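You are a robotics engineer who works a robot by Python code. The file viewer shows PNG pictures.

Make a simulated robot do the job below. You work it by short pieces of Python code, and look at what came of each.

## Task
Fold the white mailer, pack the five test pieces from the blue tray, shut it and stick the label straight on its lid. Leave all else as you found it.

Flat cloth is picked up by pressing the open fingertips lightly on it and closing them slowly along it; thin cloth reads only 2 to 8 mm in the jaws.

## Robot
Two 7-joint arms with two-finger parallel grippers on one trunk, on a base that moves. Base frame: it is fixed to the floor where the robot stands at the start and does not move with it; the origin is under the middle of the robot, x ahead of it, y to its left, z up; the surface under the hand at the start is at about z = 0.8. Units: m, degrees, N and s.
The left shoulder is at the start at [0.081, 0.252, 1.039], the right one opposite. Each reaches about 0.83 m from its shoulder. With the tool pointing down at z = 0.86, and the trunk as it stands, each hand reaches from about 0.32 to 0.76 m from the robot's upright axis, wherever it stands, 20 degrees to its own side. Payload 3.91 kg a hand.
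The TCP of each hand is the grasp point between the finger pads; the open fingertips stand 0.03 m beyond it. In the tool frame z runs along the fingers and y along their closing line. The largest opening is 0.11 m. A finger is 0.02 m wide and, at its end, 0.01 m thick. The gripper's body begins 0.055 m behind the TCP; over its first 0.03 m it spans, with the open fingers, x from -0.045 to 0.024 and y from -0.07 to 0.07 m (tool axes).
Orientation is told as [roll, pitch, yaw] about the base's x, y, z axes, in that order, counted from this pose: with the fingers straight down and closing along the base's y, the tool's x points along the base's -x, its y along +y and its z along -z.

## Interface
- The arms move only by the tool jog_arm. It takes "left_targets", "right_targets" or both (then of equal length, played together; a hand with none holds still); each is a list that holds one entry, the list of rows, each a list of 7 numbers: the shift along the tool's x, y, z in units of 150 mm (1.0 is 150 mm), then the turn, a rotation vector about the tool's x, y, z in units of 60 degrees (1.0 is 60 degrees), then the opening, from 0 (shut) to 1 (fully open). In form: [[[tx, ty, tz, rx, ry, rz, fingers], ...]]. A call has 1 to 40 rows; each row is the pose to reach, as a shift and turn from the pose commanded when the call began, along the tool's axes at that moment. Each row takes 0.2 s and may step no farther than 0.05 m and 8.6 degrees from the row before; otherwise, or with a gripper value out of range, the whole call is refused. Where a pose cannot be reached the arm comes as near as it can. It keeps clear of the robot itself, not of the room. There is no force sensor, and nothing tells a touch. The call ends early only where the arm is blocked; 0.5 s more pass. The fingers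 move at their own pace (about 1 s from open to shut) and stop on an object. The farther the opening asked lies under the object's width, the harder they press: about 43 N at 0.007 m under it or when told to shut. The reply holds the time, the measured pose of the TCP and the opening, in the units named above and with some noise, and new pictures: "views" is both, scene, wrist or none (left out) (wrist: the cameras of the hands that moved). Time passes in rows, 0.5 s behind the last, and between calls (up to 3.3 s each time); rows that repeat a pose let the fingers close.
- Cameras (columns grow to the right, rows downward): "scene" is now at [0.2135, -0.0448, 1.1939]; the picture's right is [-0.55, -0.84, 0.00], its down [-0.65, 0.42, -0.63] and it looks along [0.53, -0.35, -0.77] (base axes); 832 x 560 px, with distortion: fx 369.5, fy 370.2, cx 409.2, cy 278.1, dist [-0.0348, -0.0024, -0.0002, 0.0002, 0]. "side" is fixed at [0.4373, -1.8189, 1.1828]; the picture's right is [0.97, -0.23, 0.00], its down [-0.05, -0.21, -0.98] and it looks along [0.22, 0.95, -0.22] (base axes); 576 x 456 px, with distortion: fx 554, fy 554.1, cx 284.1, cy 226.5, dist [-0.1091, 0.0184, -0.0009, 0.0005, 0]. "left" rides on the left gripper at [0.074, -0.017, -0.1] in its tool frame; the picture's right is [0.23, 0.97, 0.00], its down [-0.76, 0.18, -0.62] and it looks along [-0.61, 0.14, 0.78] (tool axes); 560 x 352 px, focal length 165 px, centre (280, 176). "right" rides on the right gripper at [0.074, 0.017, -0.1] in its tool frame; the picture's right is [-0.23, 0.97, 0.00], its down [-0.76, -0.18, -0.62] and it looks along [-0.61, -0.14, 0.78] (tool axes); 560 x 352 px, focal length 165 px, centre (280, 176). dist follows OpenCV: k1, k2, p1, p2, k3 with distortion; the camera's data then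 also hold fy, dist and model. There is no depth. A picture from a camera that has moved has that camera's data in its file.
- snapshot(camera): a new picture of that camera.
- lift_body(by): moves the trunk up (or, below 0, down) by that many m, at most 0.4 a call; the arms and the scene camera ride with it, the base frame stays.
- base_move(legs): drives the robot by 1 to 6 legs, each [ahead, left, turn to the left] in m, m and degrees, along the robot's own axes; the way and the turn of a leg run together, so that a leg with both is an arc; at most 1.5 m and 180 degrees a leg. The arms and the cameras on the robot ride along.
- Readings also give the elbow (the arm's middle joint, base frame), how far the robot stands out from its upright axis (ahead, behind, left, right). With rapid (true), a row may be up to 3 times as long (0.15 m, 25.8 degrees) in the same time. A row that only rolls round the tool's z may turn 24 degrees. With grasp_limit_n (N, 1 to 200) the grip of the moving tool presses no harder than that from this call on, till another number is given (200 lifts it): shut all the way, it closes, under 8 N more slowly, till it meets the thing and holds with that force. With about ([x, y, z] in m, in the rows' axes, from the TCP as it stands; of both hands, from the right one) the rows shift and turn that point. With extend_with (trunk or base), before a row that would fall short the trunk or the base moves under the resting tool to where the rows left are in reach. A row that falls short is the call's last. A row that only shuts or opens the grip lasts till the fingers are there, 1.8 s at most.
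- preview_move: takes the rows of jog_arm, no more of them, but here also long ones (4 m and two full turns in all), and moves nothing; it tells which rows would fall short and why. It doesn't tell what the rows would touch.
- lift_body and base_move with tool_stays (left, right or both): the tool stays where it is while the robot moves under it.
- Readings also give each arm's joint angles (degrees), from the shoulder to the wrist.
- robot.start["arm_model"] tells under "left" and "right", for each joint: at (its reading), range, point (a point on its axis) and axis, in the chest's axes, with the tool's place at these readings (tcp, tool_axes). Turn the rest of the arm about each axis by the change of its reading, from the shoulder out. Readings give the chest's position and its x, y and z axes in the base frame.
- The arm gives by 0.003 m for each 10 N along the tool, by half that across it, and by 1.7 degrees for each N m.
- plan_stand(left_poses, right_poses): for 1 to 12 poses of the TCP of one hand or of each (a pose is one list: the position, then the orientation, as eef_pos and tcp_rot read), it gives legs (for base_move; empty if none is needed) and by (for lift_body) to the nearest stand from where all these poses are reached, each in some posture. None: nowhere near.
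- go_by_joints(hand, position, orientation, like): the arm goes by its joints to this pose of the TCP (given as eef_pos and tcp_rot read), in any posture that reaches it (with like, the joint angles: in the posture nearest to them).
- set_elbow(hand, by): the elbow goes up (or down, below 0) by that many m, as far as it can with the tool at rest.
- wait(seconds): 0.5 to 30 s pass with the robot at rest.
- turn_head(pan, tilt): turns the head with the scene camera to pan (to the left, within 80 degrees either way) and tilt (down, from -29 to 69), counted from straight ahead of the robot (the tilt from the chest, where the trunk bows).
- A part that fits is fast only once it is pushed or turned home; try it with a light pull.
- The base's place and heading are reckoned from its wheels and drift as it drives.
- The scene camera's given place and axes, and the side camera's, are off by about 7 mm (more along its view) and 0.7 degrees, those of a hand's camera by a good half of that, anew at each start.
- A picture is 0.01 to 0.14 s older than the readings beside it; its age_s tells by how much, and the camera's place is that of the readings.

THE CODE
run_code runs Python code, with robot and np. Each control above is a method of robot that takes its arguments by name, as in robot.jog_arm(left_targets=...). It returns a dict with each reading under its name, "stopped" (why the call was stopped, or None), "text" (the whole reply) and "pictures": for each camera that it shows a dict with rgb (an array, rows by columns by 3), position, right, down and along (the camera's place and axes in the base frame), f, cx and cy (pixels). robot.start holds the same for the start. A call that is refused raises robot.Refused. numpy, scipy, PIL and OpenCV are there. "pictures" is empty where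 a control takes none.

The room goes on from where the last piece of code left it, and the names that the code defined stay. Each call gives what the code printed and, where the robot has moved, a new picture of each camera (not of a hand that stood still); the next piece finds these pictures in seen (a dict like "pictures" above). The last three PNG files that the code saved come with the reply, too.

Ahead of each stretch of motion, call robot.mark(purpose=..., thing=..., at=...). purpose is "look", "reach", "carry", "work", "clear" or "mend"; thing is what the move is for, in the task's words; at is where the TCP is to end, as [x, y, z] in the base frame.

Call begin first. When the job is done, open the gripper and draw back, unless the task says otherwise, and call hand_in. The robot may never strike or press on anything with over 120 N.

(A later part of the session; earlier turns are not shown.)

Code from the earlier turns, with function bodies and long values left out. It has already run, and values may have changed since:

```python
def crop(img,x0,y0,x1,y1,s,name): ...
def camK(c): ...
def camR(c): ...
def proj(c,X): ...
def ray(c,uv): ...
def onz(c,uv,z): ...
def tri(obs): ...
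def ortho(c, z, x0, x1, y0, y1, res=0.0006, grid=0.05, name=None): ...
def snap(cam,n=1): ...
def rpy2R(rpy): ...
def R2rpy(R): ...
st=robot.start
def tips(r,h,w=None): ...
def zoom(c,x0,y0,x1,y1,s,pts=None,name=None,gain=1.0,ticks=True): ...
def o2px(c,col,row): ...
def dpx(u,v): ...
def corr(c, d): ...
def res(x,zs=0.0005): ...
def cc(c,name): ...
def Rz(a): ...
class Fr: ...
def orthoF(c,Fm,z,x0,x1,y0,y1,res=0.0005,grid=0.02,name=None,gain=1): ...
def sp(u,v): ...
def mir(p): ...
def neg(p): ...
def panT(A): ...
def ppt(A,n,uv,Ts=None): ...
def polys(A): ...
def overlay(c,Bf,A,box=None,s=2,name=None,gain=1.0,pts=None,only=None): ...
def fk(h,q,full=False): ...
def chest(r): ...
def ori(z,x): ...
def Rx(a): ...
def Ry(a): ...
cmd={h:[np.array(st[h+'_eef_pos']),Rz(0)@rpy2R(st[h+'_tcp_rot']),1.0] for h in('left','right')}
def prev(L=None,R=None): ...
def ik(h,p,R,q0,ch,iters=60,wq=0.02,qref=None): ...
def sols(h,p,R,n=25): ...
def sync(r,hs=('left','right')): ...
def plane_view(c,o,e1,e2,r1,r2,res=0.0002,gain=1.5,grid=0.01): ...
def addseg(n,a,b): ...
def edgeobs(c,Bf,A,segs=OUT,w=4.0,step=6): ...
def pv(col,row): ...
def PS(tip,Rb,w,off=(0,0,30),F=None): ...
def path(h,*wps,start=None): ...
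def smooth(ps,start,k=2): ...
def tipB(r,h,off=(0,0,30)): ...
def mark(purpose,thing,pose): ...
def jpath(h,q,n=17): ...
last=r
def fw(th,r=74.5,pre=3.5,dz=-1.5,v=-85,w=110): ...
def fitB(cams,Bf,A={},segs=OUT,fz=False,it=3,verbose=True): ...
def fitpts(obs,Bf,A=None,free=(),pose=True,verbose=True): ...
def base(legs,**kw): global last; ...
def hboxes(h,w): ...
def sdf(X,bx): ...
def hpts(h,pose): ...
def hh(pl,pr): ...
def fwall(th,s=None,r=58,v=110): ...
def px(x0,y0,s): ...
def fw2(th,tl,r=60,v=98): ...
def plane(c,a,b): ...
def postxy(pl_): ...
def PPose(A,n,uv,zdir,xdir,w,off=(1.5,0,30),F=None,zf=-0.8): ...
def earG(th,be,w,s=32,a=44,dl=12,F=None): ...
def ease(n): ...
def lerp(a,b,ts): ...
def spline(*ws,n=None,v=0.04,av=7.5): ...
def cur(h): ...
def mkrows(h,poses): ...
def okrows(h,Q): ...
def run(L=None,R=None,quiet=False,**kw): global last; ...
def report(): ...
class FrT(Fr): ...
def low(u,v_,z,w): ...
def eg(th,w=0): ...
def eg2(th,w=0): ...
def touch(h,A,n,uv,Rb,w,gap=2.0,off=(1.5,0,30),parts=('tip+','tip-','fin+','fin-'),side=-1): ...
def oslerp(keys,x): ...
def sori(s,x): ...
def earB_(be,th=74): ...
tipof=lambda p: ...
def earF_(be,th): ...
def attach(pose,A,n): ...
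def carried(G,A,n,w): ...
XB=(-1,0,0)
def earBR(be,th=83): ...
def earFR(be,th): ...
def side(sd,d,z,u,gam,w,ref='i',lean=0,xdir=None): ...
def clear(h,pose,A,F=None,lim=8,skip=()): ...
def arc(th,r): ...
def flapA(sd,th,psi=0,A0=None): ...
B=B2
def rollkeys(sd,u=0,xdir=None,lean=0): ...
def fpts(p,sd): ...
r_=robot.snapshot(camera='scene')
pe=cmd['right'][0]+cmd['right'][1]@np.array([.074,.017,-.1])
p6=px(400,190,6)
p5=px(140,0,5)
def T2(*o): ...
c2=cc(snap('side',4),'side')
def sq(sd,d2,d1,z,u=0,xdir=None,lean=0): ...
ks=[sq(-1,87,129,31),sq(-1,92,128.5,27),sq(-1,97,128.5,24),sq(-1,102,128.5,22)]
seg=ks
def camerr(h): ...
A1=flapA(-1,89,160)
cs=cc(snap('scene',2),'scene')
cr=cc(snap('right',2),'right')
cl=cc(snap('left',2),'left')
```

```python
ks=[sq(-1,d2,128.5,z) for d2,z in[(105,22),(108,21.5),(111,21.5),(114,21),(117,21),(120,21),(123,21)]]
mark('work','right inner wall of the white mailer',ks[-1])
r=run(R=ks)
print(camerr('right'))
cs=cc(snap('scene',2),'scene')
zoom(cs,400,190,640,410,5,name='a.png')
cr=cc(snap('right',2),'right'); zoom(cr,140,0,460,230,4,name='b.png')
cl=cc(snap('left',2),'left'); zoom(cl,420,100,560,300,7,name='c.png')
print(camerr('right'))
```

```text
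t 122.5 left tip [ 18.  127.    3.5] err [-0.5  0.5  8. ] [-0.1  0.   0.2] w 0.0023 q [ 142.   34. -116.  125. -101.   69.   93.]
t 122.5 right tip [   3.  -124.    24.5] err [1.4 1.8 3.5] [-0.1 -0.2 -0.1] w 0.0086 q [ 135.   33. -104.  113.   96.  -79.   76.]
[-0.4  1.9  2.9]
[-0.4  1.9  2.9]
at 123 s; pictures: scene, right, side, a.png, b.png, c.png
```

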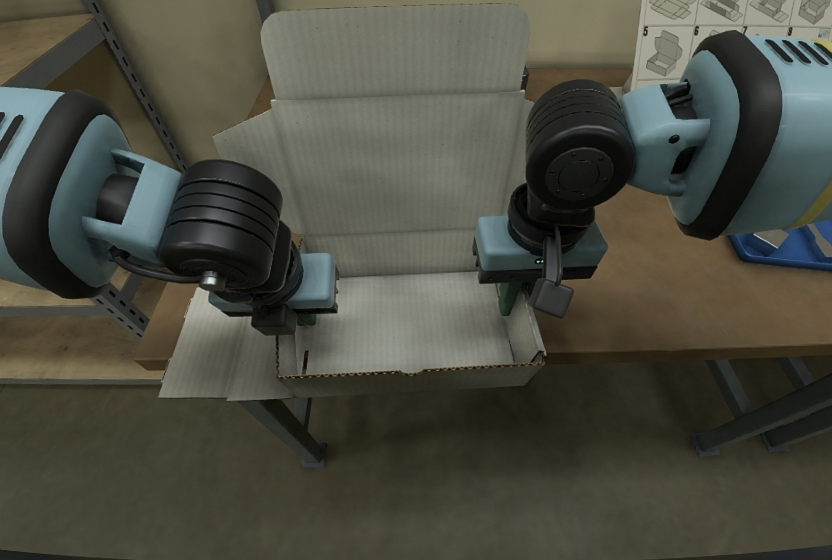

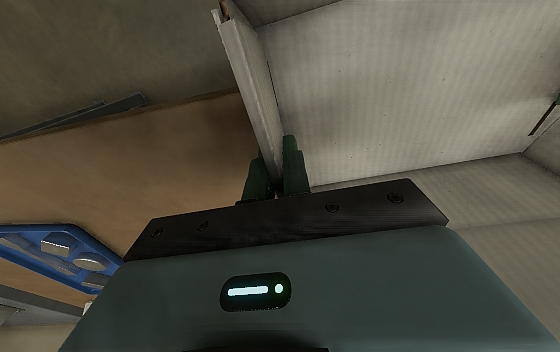

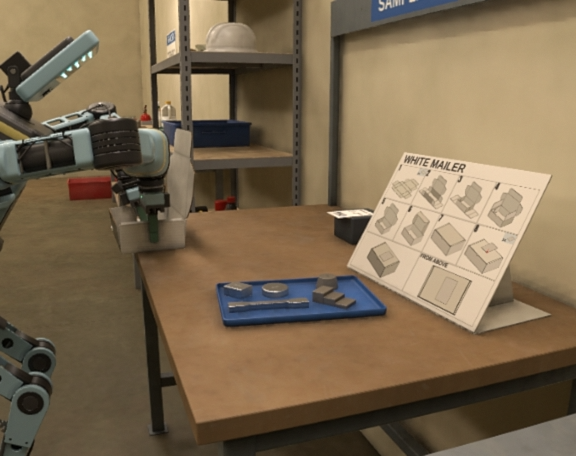

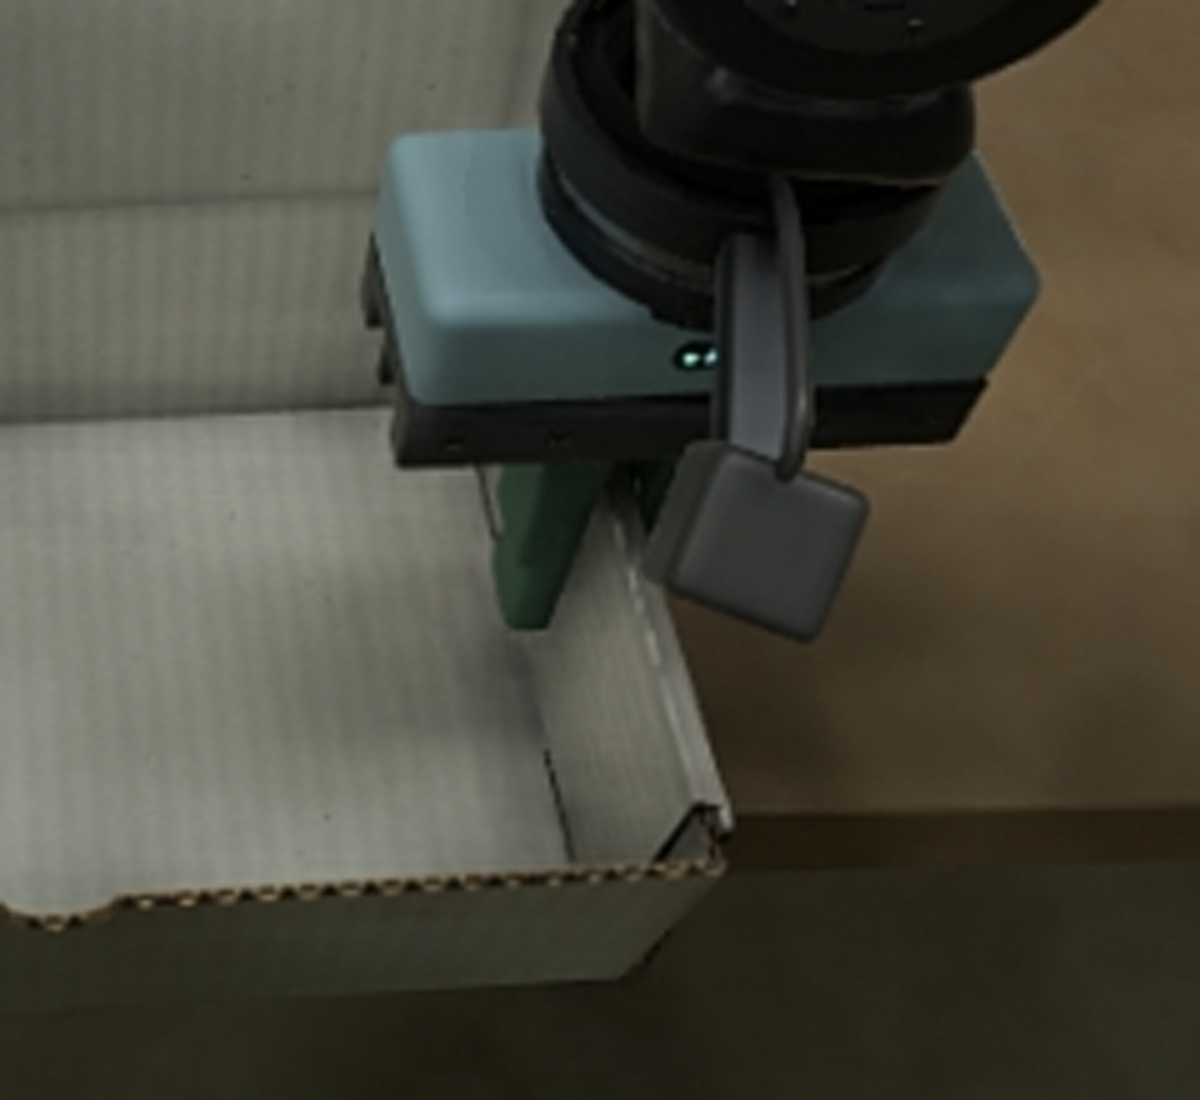

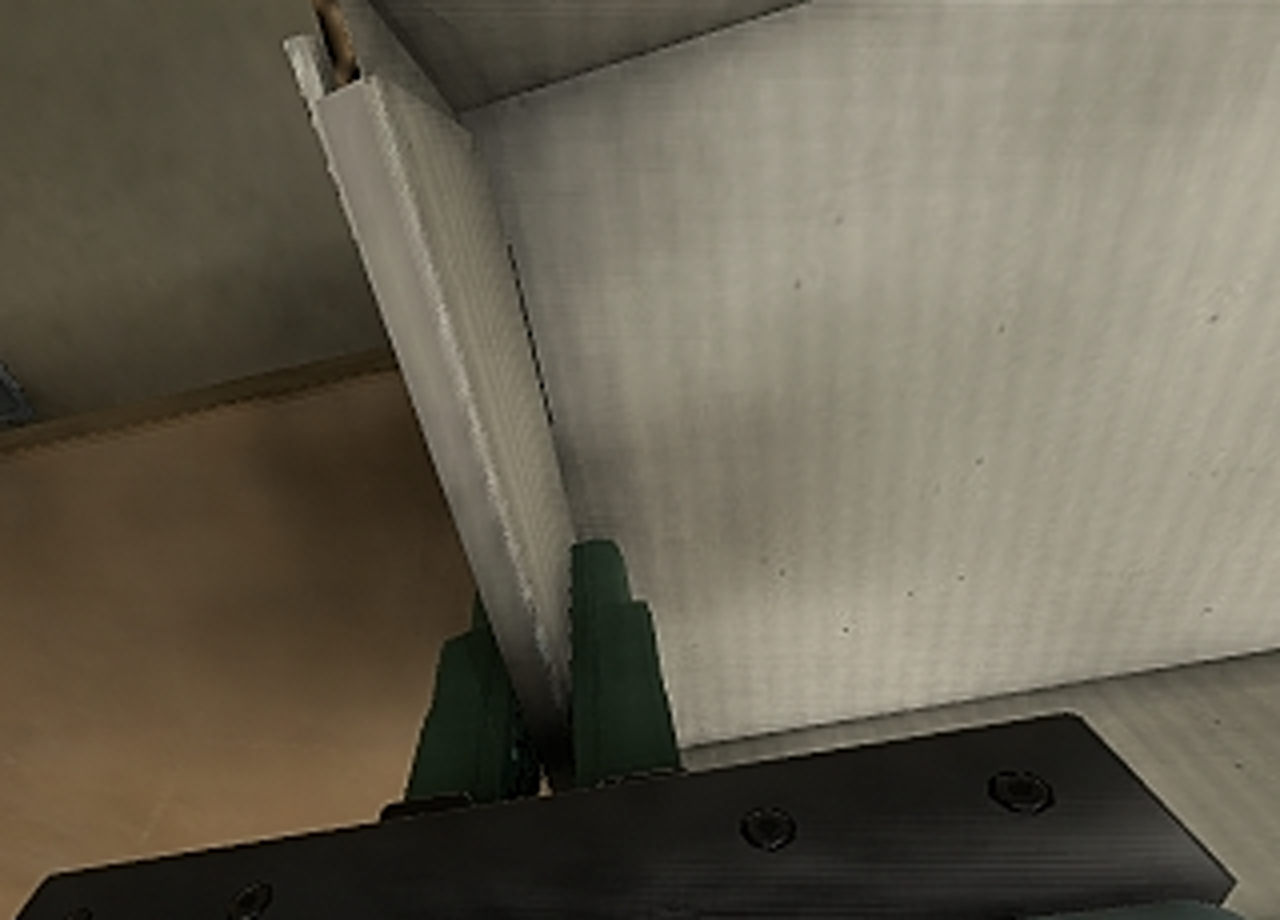

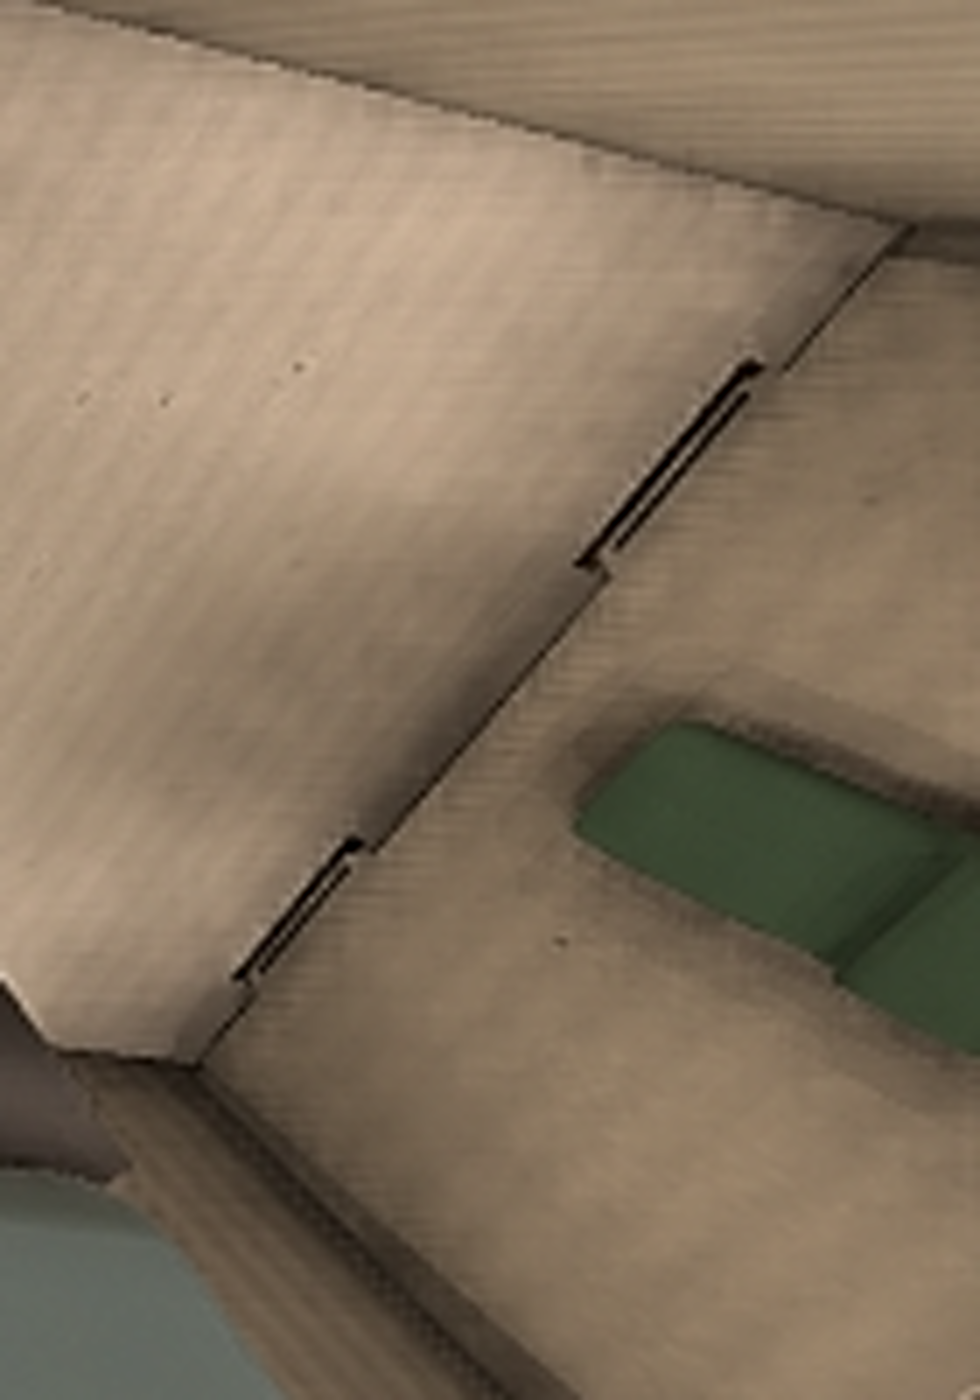

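```python
ks=[sq(-1,122.5,128,z) for z in(19,17,15,13,11)]
mark('work','right inner wall of the white mailer',ks[-1])
r=run(R=ks); print(r['text'])
print(camerr('right'))
cl=cc(snap('left',3),'left'); zoom(cl,420,100,560,300,7,name='c.png')
cr=cc(snap('right',2),'right'); zoom(cr,140,0,460,230,4,name='b.png')
print(camerr('right'))
```

```text
t 124.0 left tip [ 18.  126.9   3.5] err [-0.6  0.4  8. ] [-0.1 -0.1  0.2] w 0.0023 q [ 142.   34. -116.  125. -101.   69.   93.]
t 124.0 right tip [   3.  -124.1   24.1] err [ 1.4  1.2 13.1] [-0.1 -0.2 -0.1] w 0.0084 q [ 136.   33. -105.  113.   97.  -79.   76.]
t: 124.0
left_eef_pos: [0.393, -0.1392, 0.8342]
left_tcp_rot: [0.1, 14.6, -172.4]
left_width: 0.0023
left_joint angles: [141.6, 34.4, -115.6, 124.6, -101.2, 69.3, 93.2]
left_elbow: [0.2688, 0.1367, 1.12]
right_eef_pos: [0.4243, -0.3885, 0.8557]
right_tcp_rot: [-0.1, -0.2, 8.8]
right_width: 0.0084
right_joint angles: [136.0, 32.7, -104.9, 113.0, 96.7, -78.7, 75.6]
right_elbow: [0.3672, -0.6881, 1.1031]
right joints allow a turn about the tool's z of: [110.0, -240.0]
trunk travel left (down, up): [-0.306, 0.208]
robot x, y, heading: [-0.0437, -0.3198, 6.0]
stands out: [0.523, 0.316, 0.491, 0.476]
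chest position: [0.0154, -0.3129, 1.056]
chest axes: [[0.8325, 0.0878, -0.547], [-0.1048, 0.9945, 0.0], [0.544, 0.0573, 0.8371]]
head pan, tilt: [0.1, 52.0]
[-0.5  1.5 12.5]
[-0.5  1.5 12.5]
at 124 s; pictures: scene, side, c.png, b.png
```

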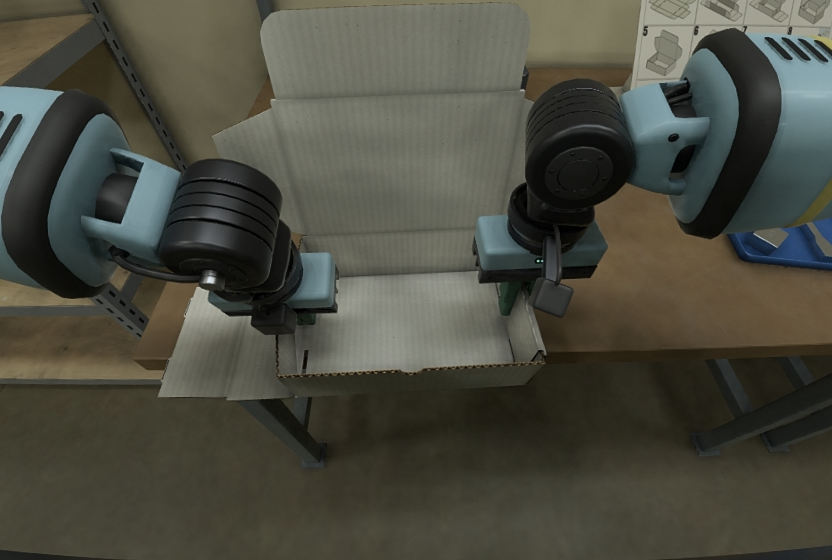

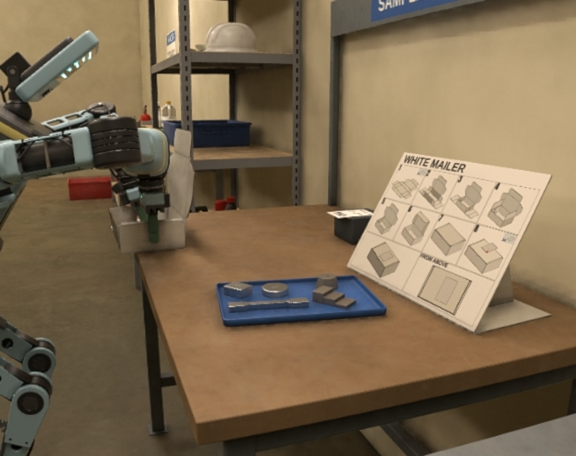

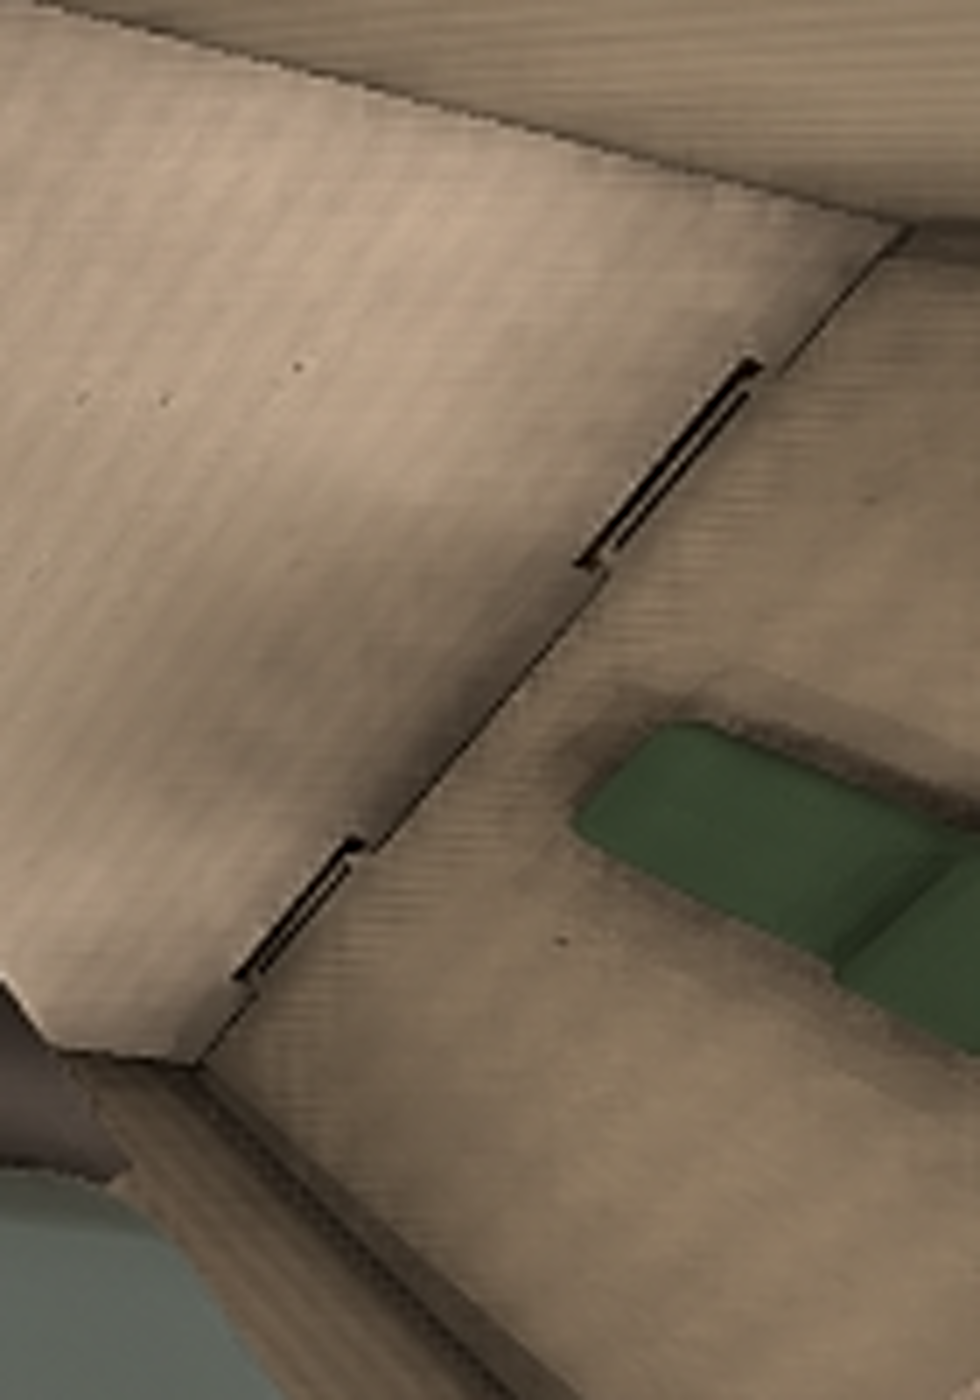

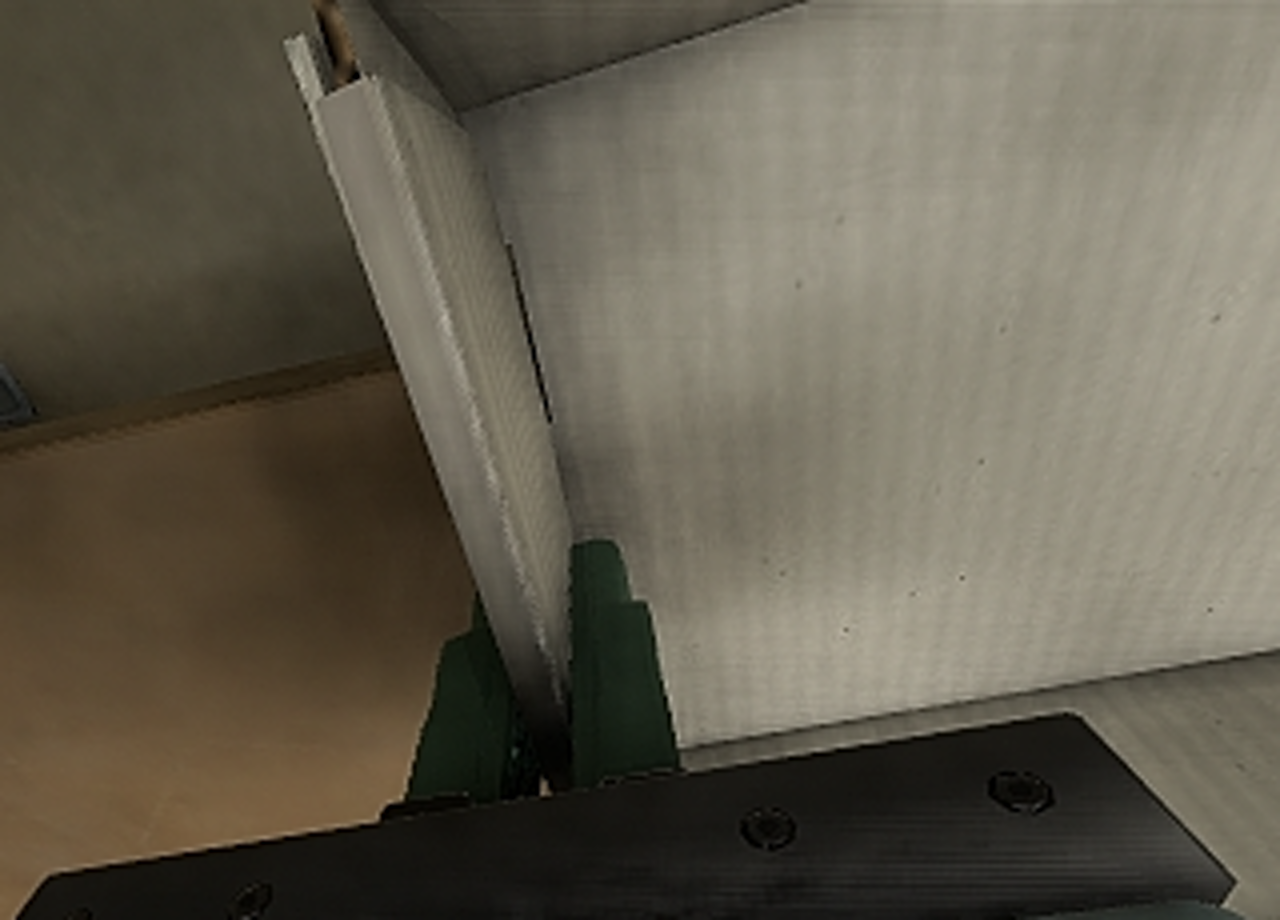

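```python
ks=[side(-1,124.6,z,0,90,3,ref='c') for z in(13,11,9,8)]
mark('work','right inner wall of the white mailer',ks[-1])
r=run(R=ks,grasp_limit_n=8); print([l for l in r['text'].split('\n') if l.split(':')[0] not in st])
print(camerr('right'))
cl=cc(snap('left',3),'left'); zoom(cl,420,100,560,300,7,name='c.png')
cr=cc(snap('right',2),'right'); zoom(cr,140,0,460,230,4,name='b.png')
print(camerr('right'))
```

```text
t 125.0 left tip [ 18.  126.8   3.5] err [-0.6  0.4  8. ] [-0.2 -0.2  0.3] w 0.0023 q [ 142.   34. -116.  125. -101.   69.   93.]
t 125.0 right tip [   3.9 -125.3   23.2] err [ 2.1 -0.7 15.2] [-0.  -0.7 -0.2] w 0.0088 q [ 136.   33. -105.  113.   96.  -79.   76.]
["right joints allow a turn about the tool's z of: [110.0, -240.0]"]
[-0.2  1.4 14.6]
[-0.2  1.4 14.6]
at 125 s; pictures: scene, side, c.png, b.png
```

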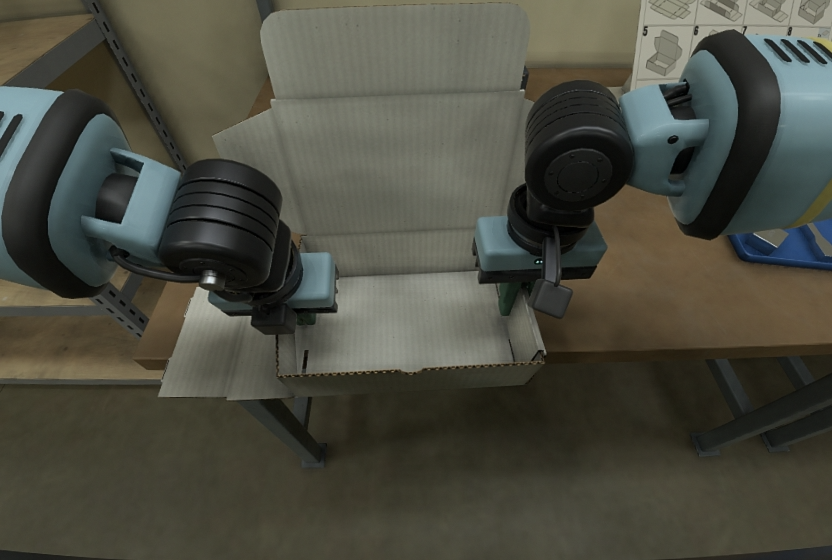

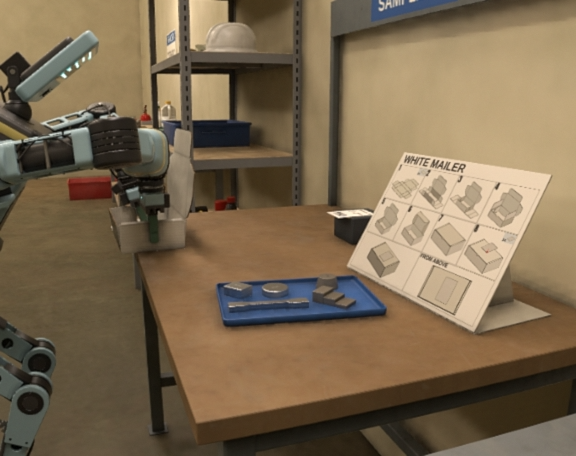

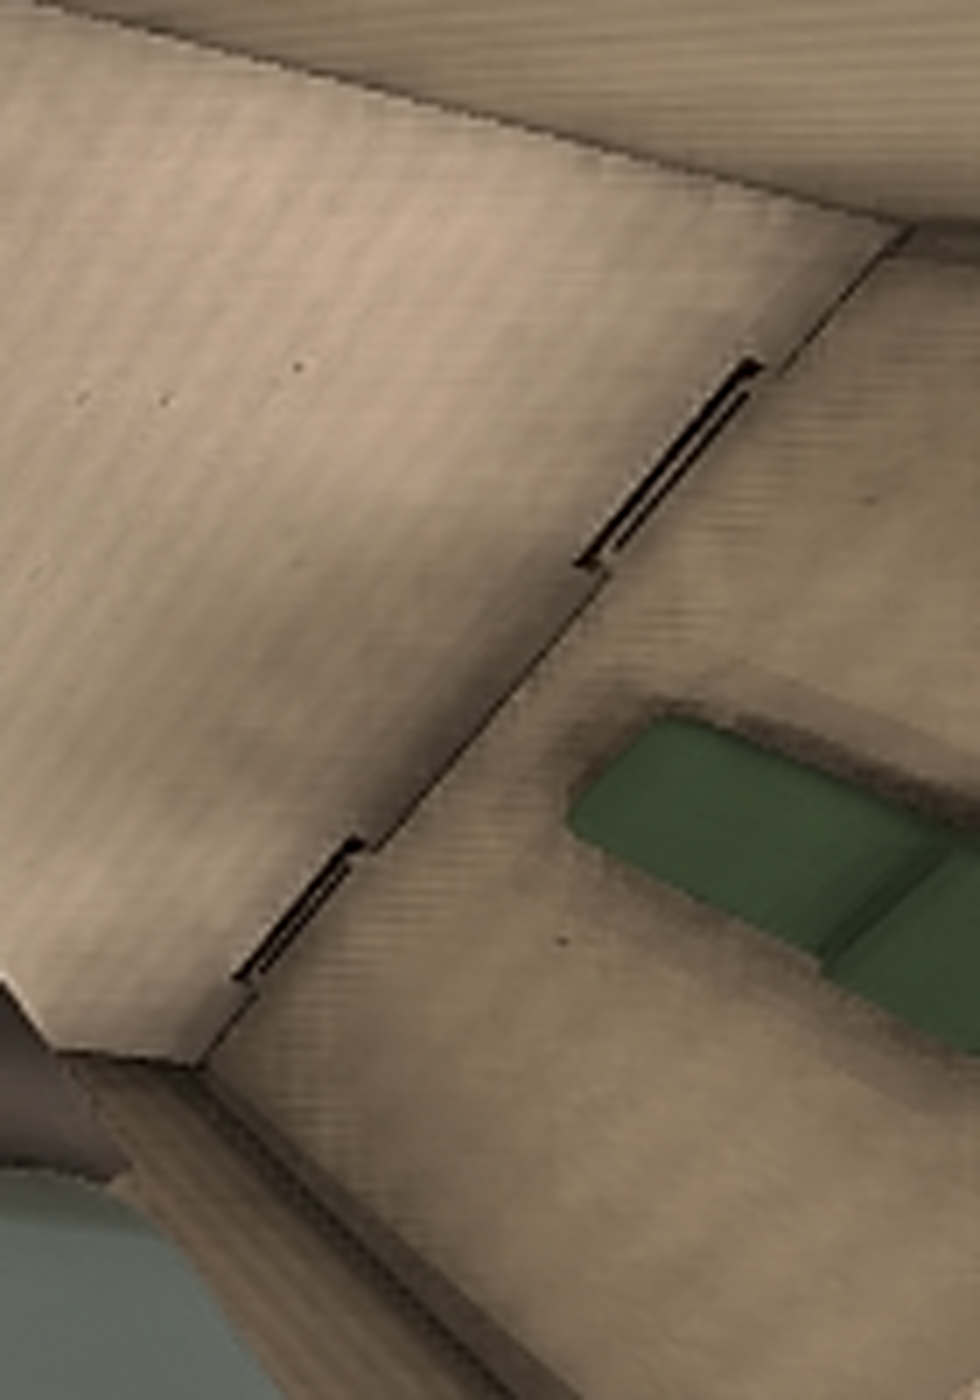

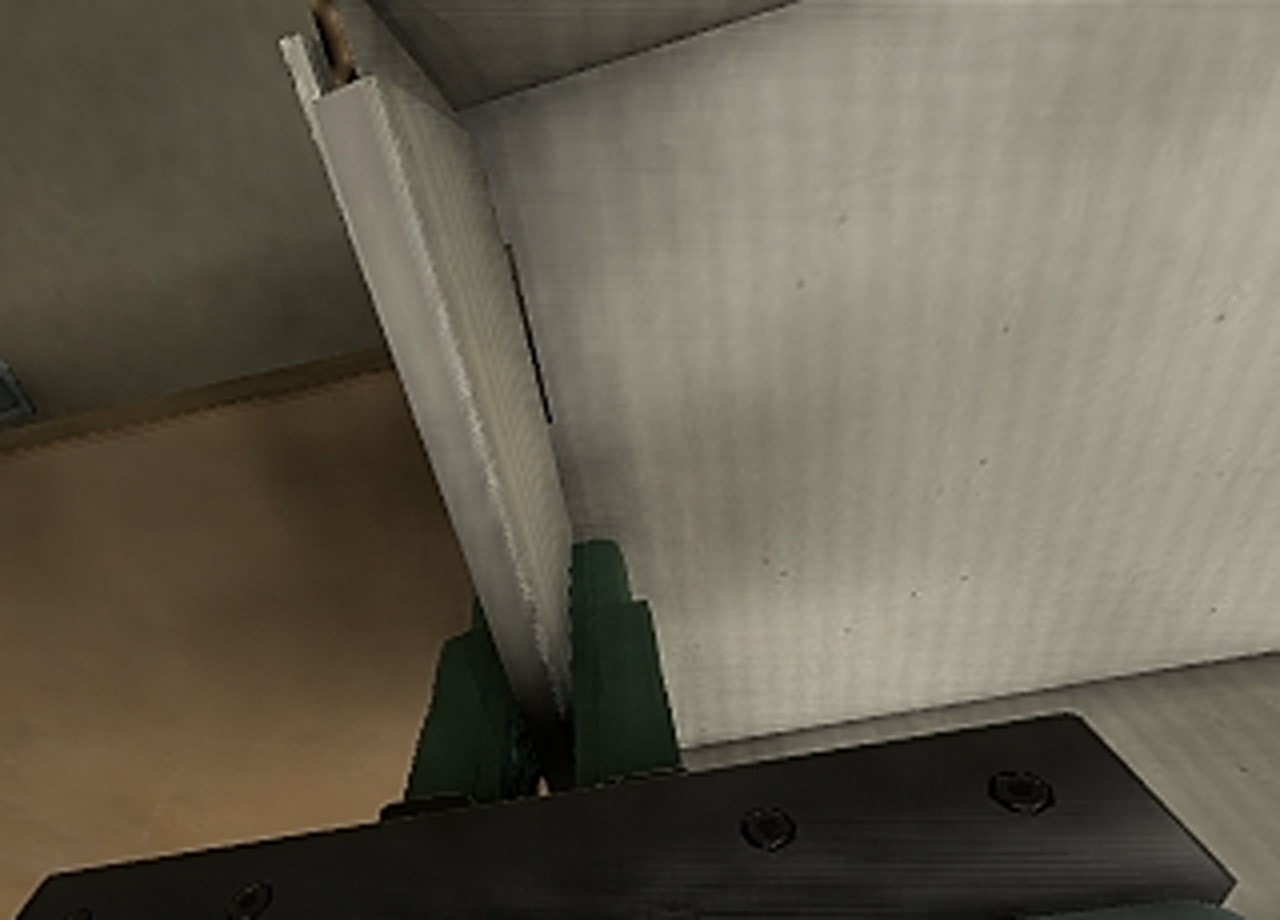

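```python
cl=cc(snap('left',6),'left')
print('cam',(B.l(cl['position'])*1000).round(0))
P=lambda c,*x: proj(c,B.w(np.array([x])/1000))[0]
a=P(cl,58,-120.25,0); b=P(cl,29,-120.25,0); t=(b-a)/np.linalg.norm(b-a); n=np.array([t[1],-t[0]]); n*=np.sign(n[0])
m=P(cl,43,-120.25,0)
print('per mm z',(P(cl,43,-120.25,1)-m)@n,'per mm d',(P(cl,43,-121.25,0)-m)@n)
from scipy.ndimage import map_coordinates
g=cl['rgb'].astype(float).mean(2)
def prof(c,g,u0,u1,d0=110,d1=140):
    ds=np.arange(d0,d1,0.5); out=[]
    for d in ds:
        X=B.w(np.array([[u,-d,0] for u in np.linspace(u0,u1,40)])/1000); q=proj(c,X)
        out.append(map_coordinates(g,[q[:,1],q[:,0]],order=3).mean())
    return ds,np.array(out)
for u0,u1 in[(35,52),(-10,20),(62,72),(-52,-35)]:
    ds,o=prof(cl,g,u0,u1,114,134); print((u0,u1),' '.join('%g:%d'%(d,x) for d,x in zip(ds,o)))
zoom(cl,490,135,545,195,22,name='a.png')
zoom(cl,40,35,100,105,18,name='b.png')
cs=cc(snap('scene',6),'scene'); zoom(cs,485,270,560,385,12,name='c.png')
```

```text
cam [ 53. 141. 147.]
per mm z 1.2074450696148498 per mm d 0.6765832670178012
(35, 52) 114:110 114.5:110 115:109 115.5:109 116:108 116.5:107 117:106 117.5:105 118:104 118.5:103 119:105 119.5:112 120:119 120.5:111 121:82 121.5:40 122:6 122.5:-4 123:13 123.5:51 124:86 124.5:95 125:71 125.5:31 126:9 126.5:19 127:50 127.5:80 128:93 128.5:91 129:86 129.5:84 130:85 130.5:87 131:88 131.5:89 132:91 132.5:93 133:95 133.5:97
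(-10, 20) 114:91 114.5:91 115:90 115.5:89 116:87 116.5:86 117:85 117.5:84 118:82 118.5:80 119:78 119.5:76 120:75 120.5:73 121:71 121.5:70 122:69 122.5:68 123:67 123.5:66 124:66 124.5:65 125:65 125.5:65 126:66 126.5:67 127:64 127.5:54 128:43 128.5:39 129:48 129.5:67 130:84 130.5:92 131:91 131.5:88 132:87 132.5:88 133:90 133.5:91
(62, 72) 114:111 114.5:111 115:110 115.5:110 116:110 116.5:110 117:110 117.5:107 118:103 118.5:100 119:98 119.5:97 120:96 120.5:95 121:94 121.5:92 122:91 122.5:90 123:89 123.5:88 124:86 124.5:84 125:81 125.5:79 126:78 126.5:80 127:82 127.5:78 128:64 128.5:46 129:42 129.5:57 130:77 130.5:87 131:85 131.5:81 132:81 132.5:83 133:85 133.5:86
(-52, -35) 114:113 114.5:113 115:113 115.5:112 116:112 116.5:112 117:111 117.5:109 118:109 118.5:113 119:119 119.5:122 120:113 120.5:89 121:54 121.5:20 122:1 122.5:4 123:25 123.5:48 124:58 124.5:50 125:30 125.5:15 126:17 126.5:36 127:59 127.5:76 128:82 128.5:80 129:76 129.5:74 130:75 130.5:77 131:79 131.5:80 132:81 132.5:83 133:85 133.5:87
at 125 s; pictures: a.png, b.png, c.png
```

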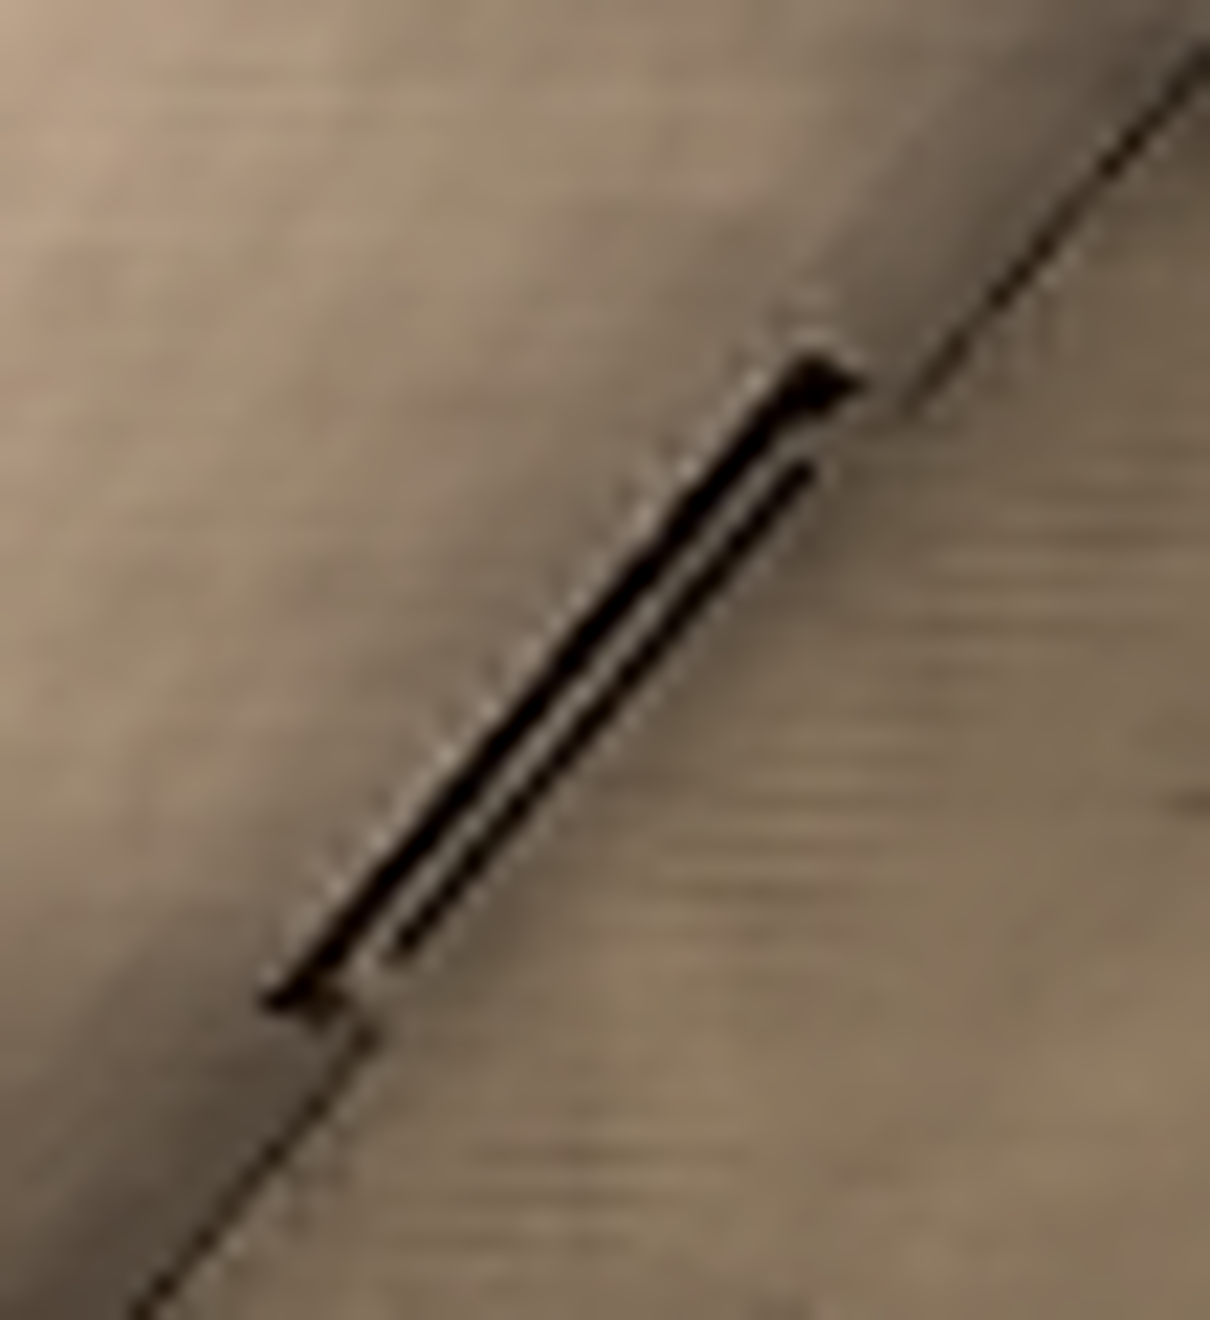

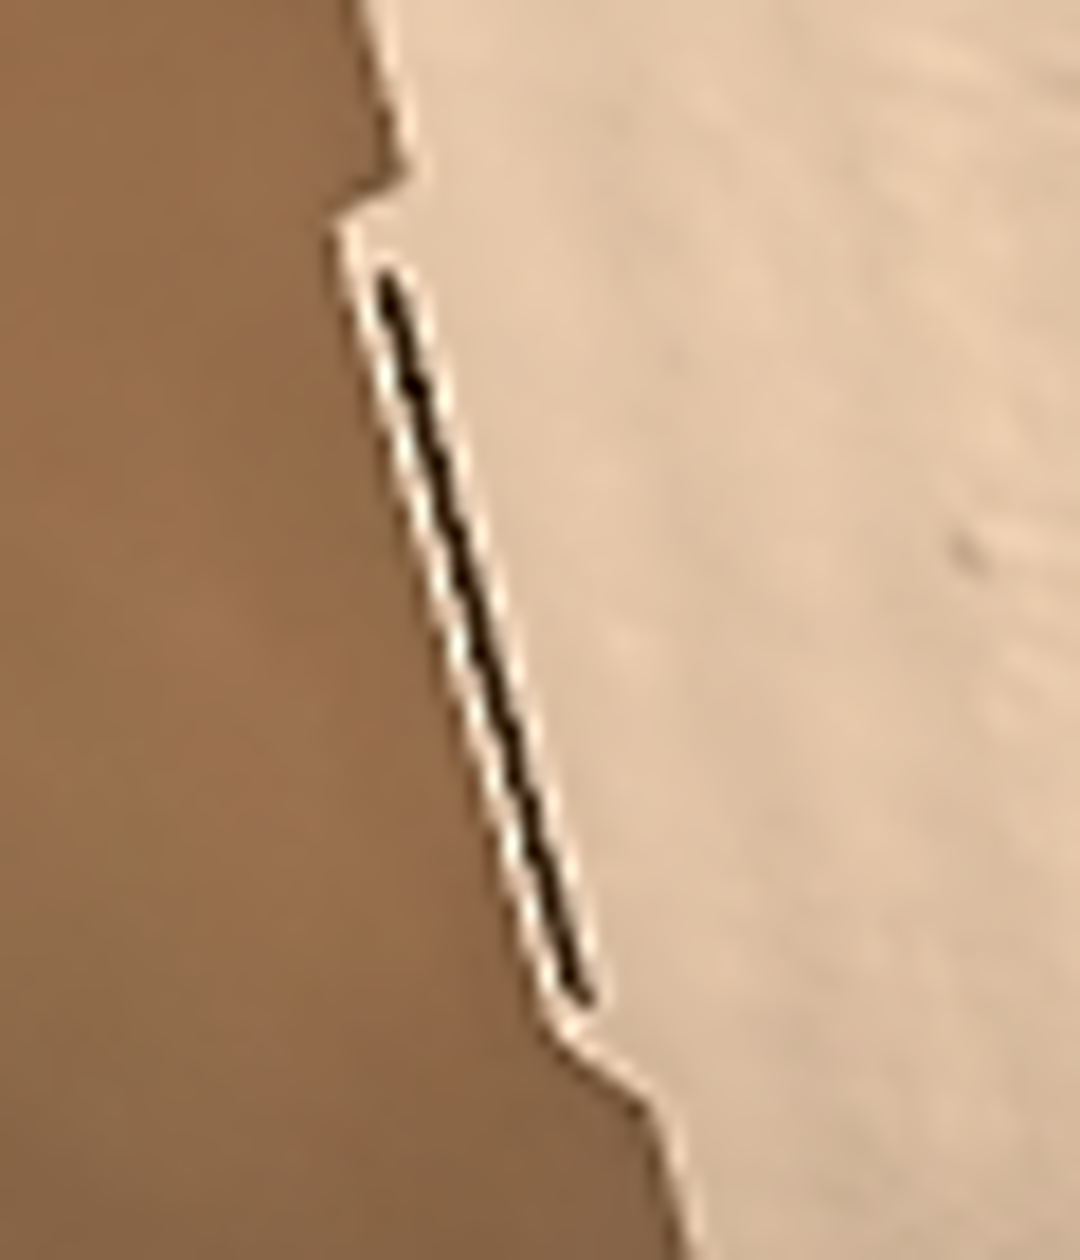

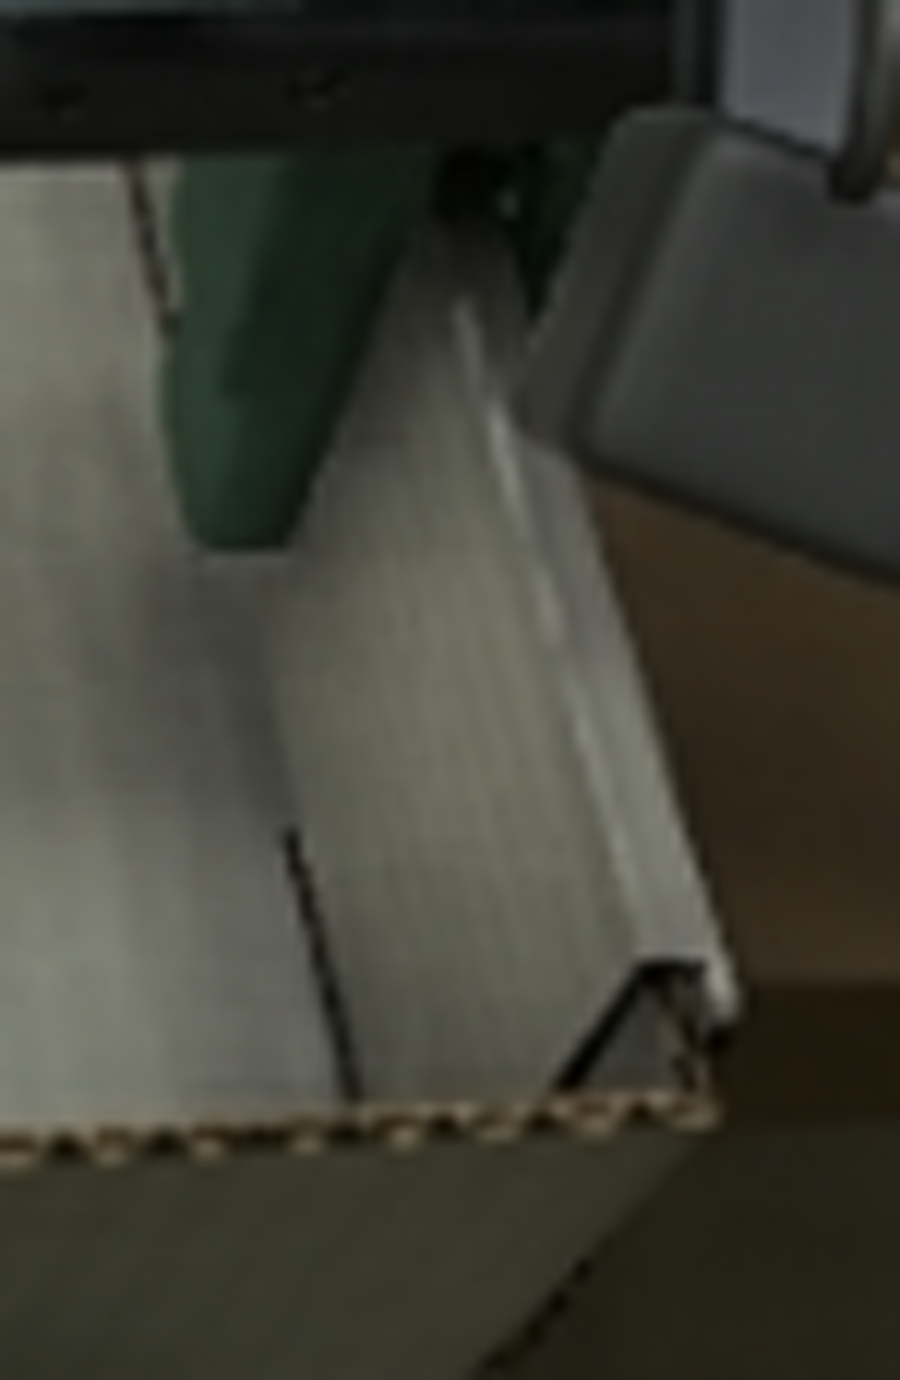

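```python
def palm(sd,u,z,al,w,d=124.6,xdir=None):
    a=np.radians(al); zz=(np.sin(a),0,-np.cos(a)); xdir=xdir or ((1,0,0) if sd>0 else XB)
    return PS((u,sd*d,z),ori(zz,xdir),w)
A1=flapA(-1,90,180); A1.update(sR=62,iR=118,front=85)
for u,z,al in[(5,21,3),(12,18,10),(19,16,17),(26,15,24),(26,10,24)]:
    p=palm(-1,u,z,al,11.5); print(u,z,al,{k:v for k,v in clear('right',p,A1,lim=12).items() if 'tip' not in k and 'fin' not in k},hh(cur('left'),p))
seg=[palm(-1,u,z,al,11.5) for u,z,al in[(3,21,1),(8,19,6),(14,17,12),(20,16,18),(26,15,24)]]
print(prev(R=seg+[palm(-1,26,3,24,3)]))
```

```text
5 21 3 {'sR/knu+': 11.5, 'iR/knu+': 11.5} 129.2
12 18 10 {'oR/knu+': 11.1, 'oR/knu-': 8.9, 'sR/knu+': 6.1, 'sR/knu-': 8.9, 'iR/knu+': 6.1, 'iR/knu-': 10.3} 129.2
19 16 17 {'oR/knu+': 8.0, 'oR/knu-': 4.5, 'oR/body': 11.9, 'sR/knu+': 2.8, 'sR/knu-': 4.6, 'sR/body': 9.3, 'iR/knu+': 2.8, 'iR/knu-': 8.7, 'iR/body': 9.3} 129.2
26 15 24 {'eFR/knu+': 9.1, 'eFR/knu-': 8.6, 'eFR/body': 9.0, 'oR/knu+': 7.7, 'oR/knu-': 3.8, 'oR/body': 4.7, 'sR/knu+': 2.8, 'sR/knu-': 3.8, 'sR/body': 2.0, 'iR/knu+': 2.8, 'iR/knu-': 8.7, 'iR/body': 2.0} 129.2
26 10 24 {'eFR/knu+': 6.5, 'eFR/knu-': 5.7, 'eFR/body': 4.3, 'oR/knu+': 7.7, 'oR/knu-': 3.8, 'oR/body': 0.0, 'sR/knu+': 2.8, 'sR/knu-': 3.8, 'sR/body': -1.9, 'iR/knu+': 2.8, 'iR/knu-': 8.7, 'iR/body': -1.9} 129.2
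every row is in reach
at 125 s; pictures: scene, side
```

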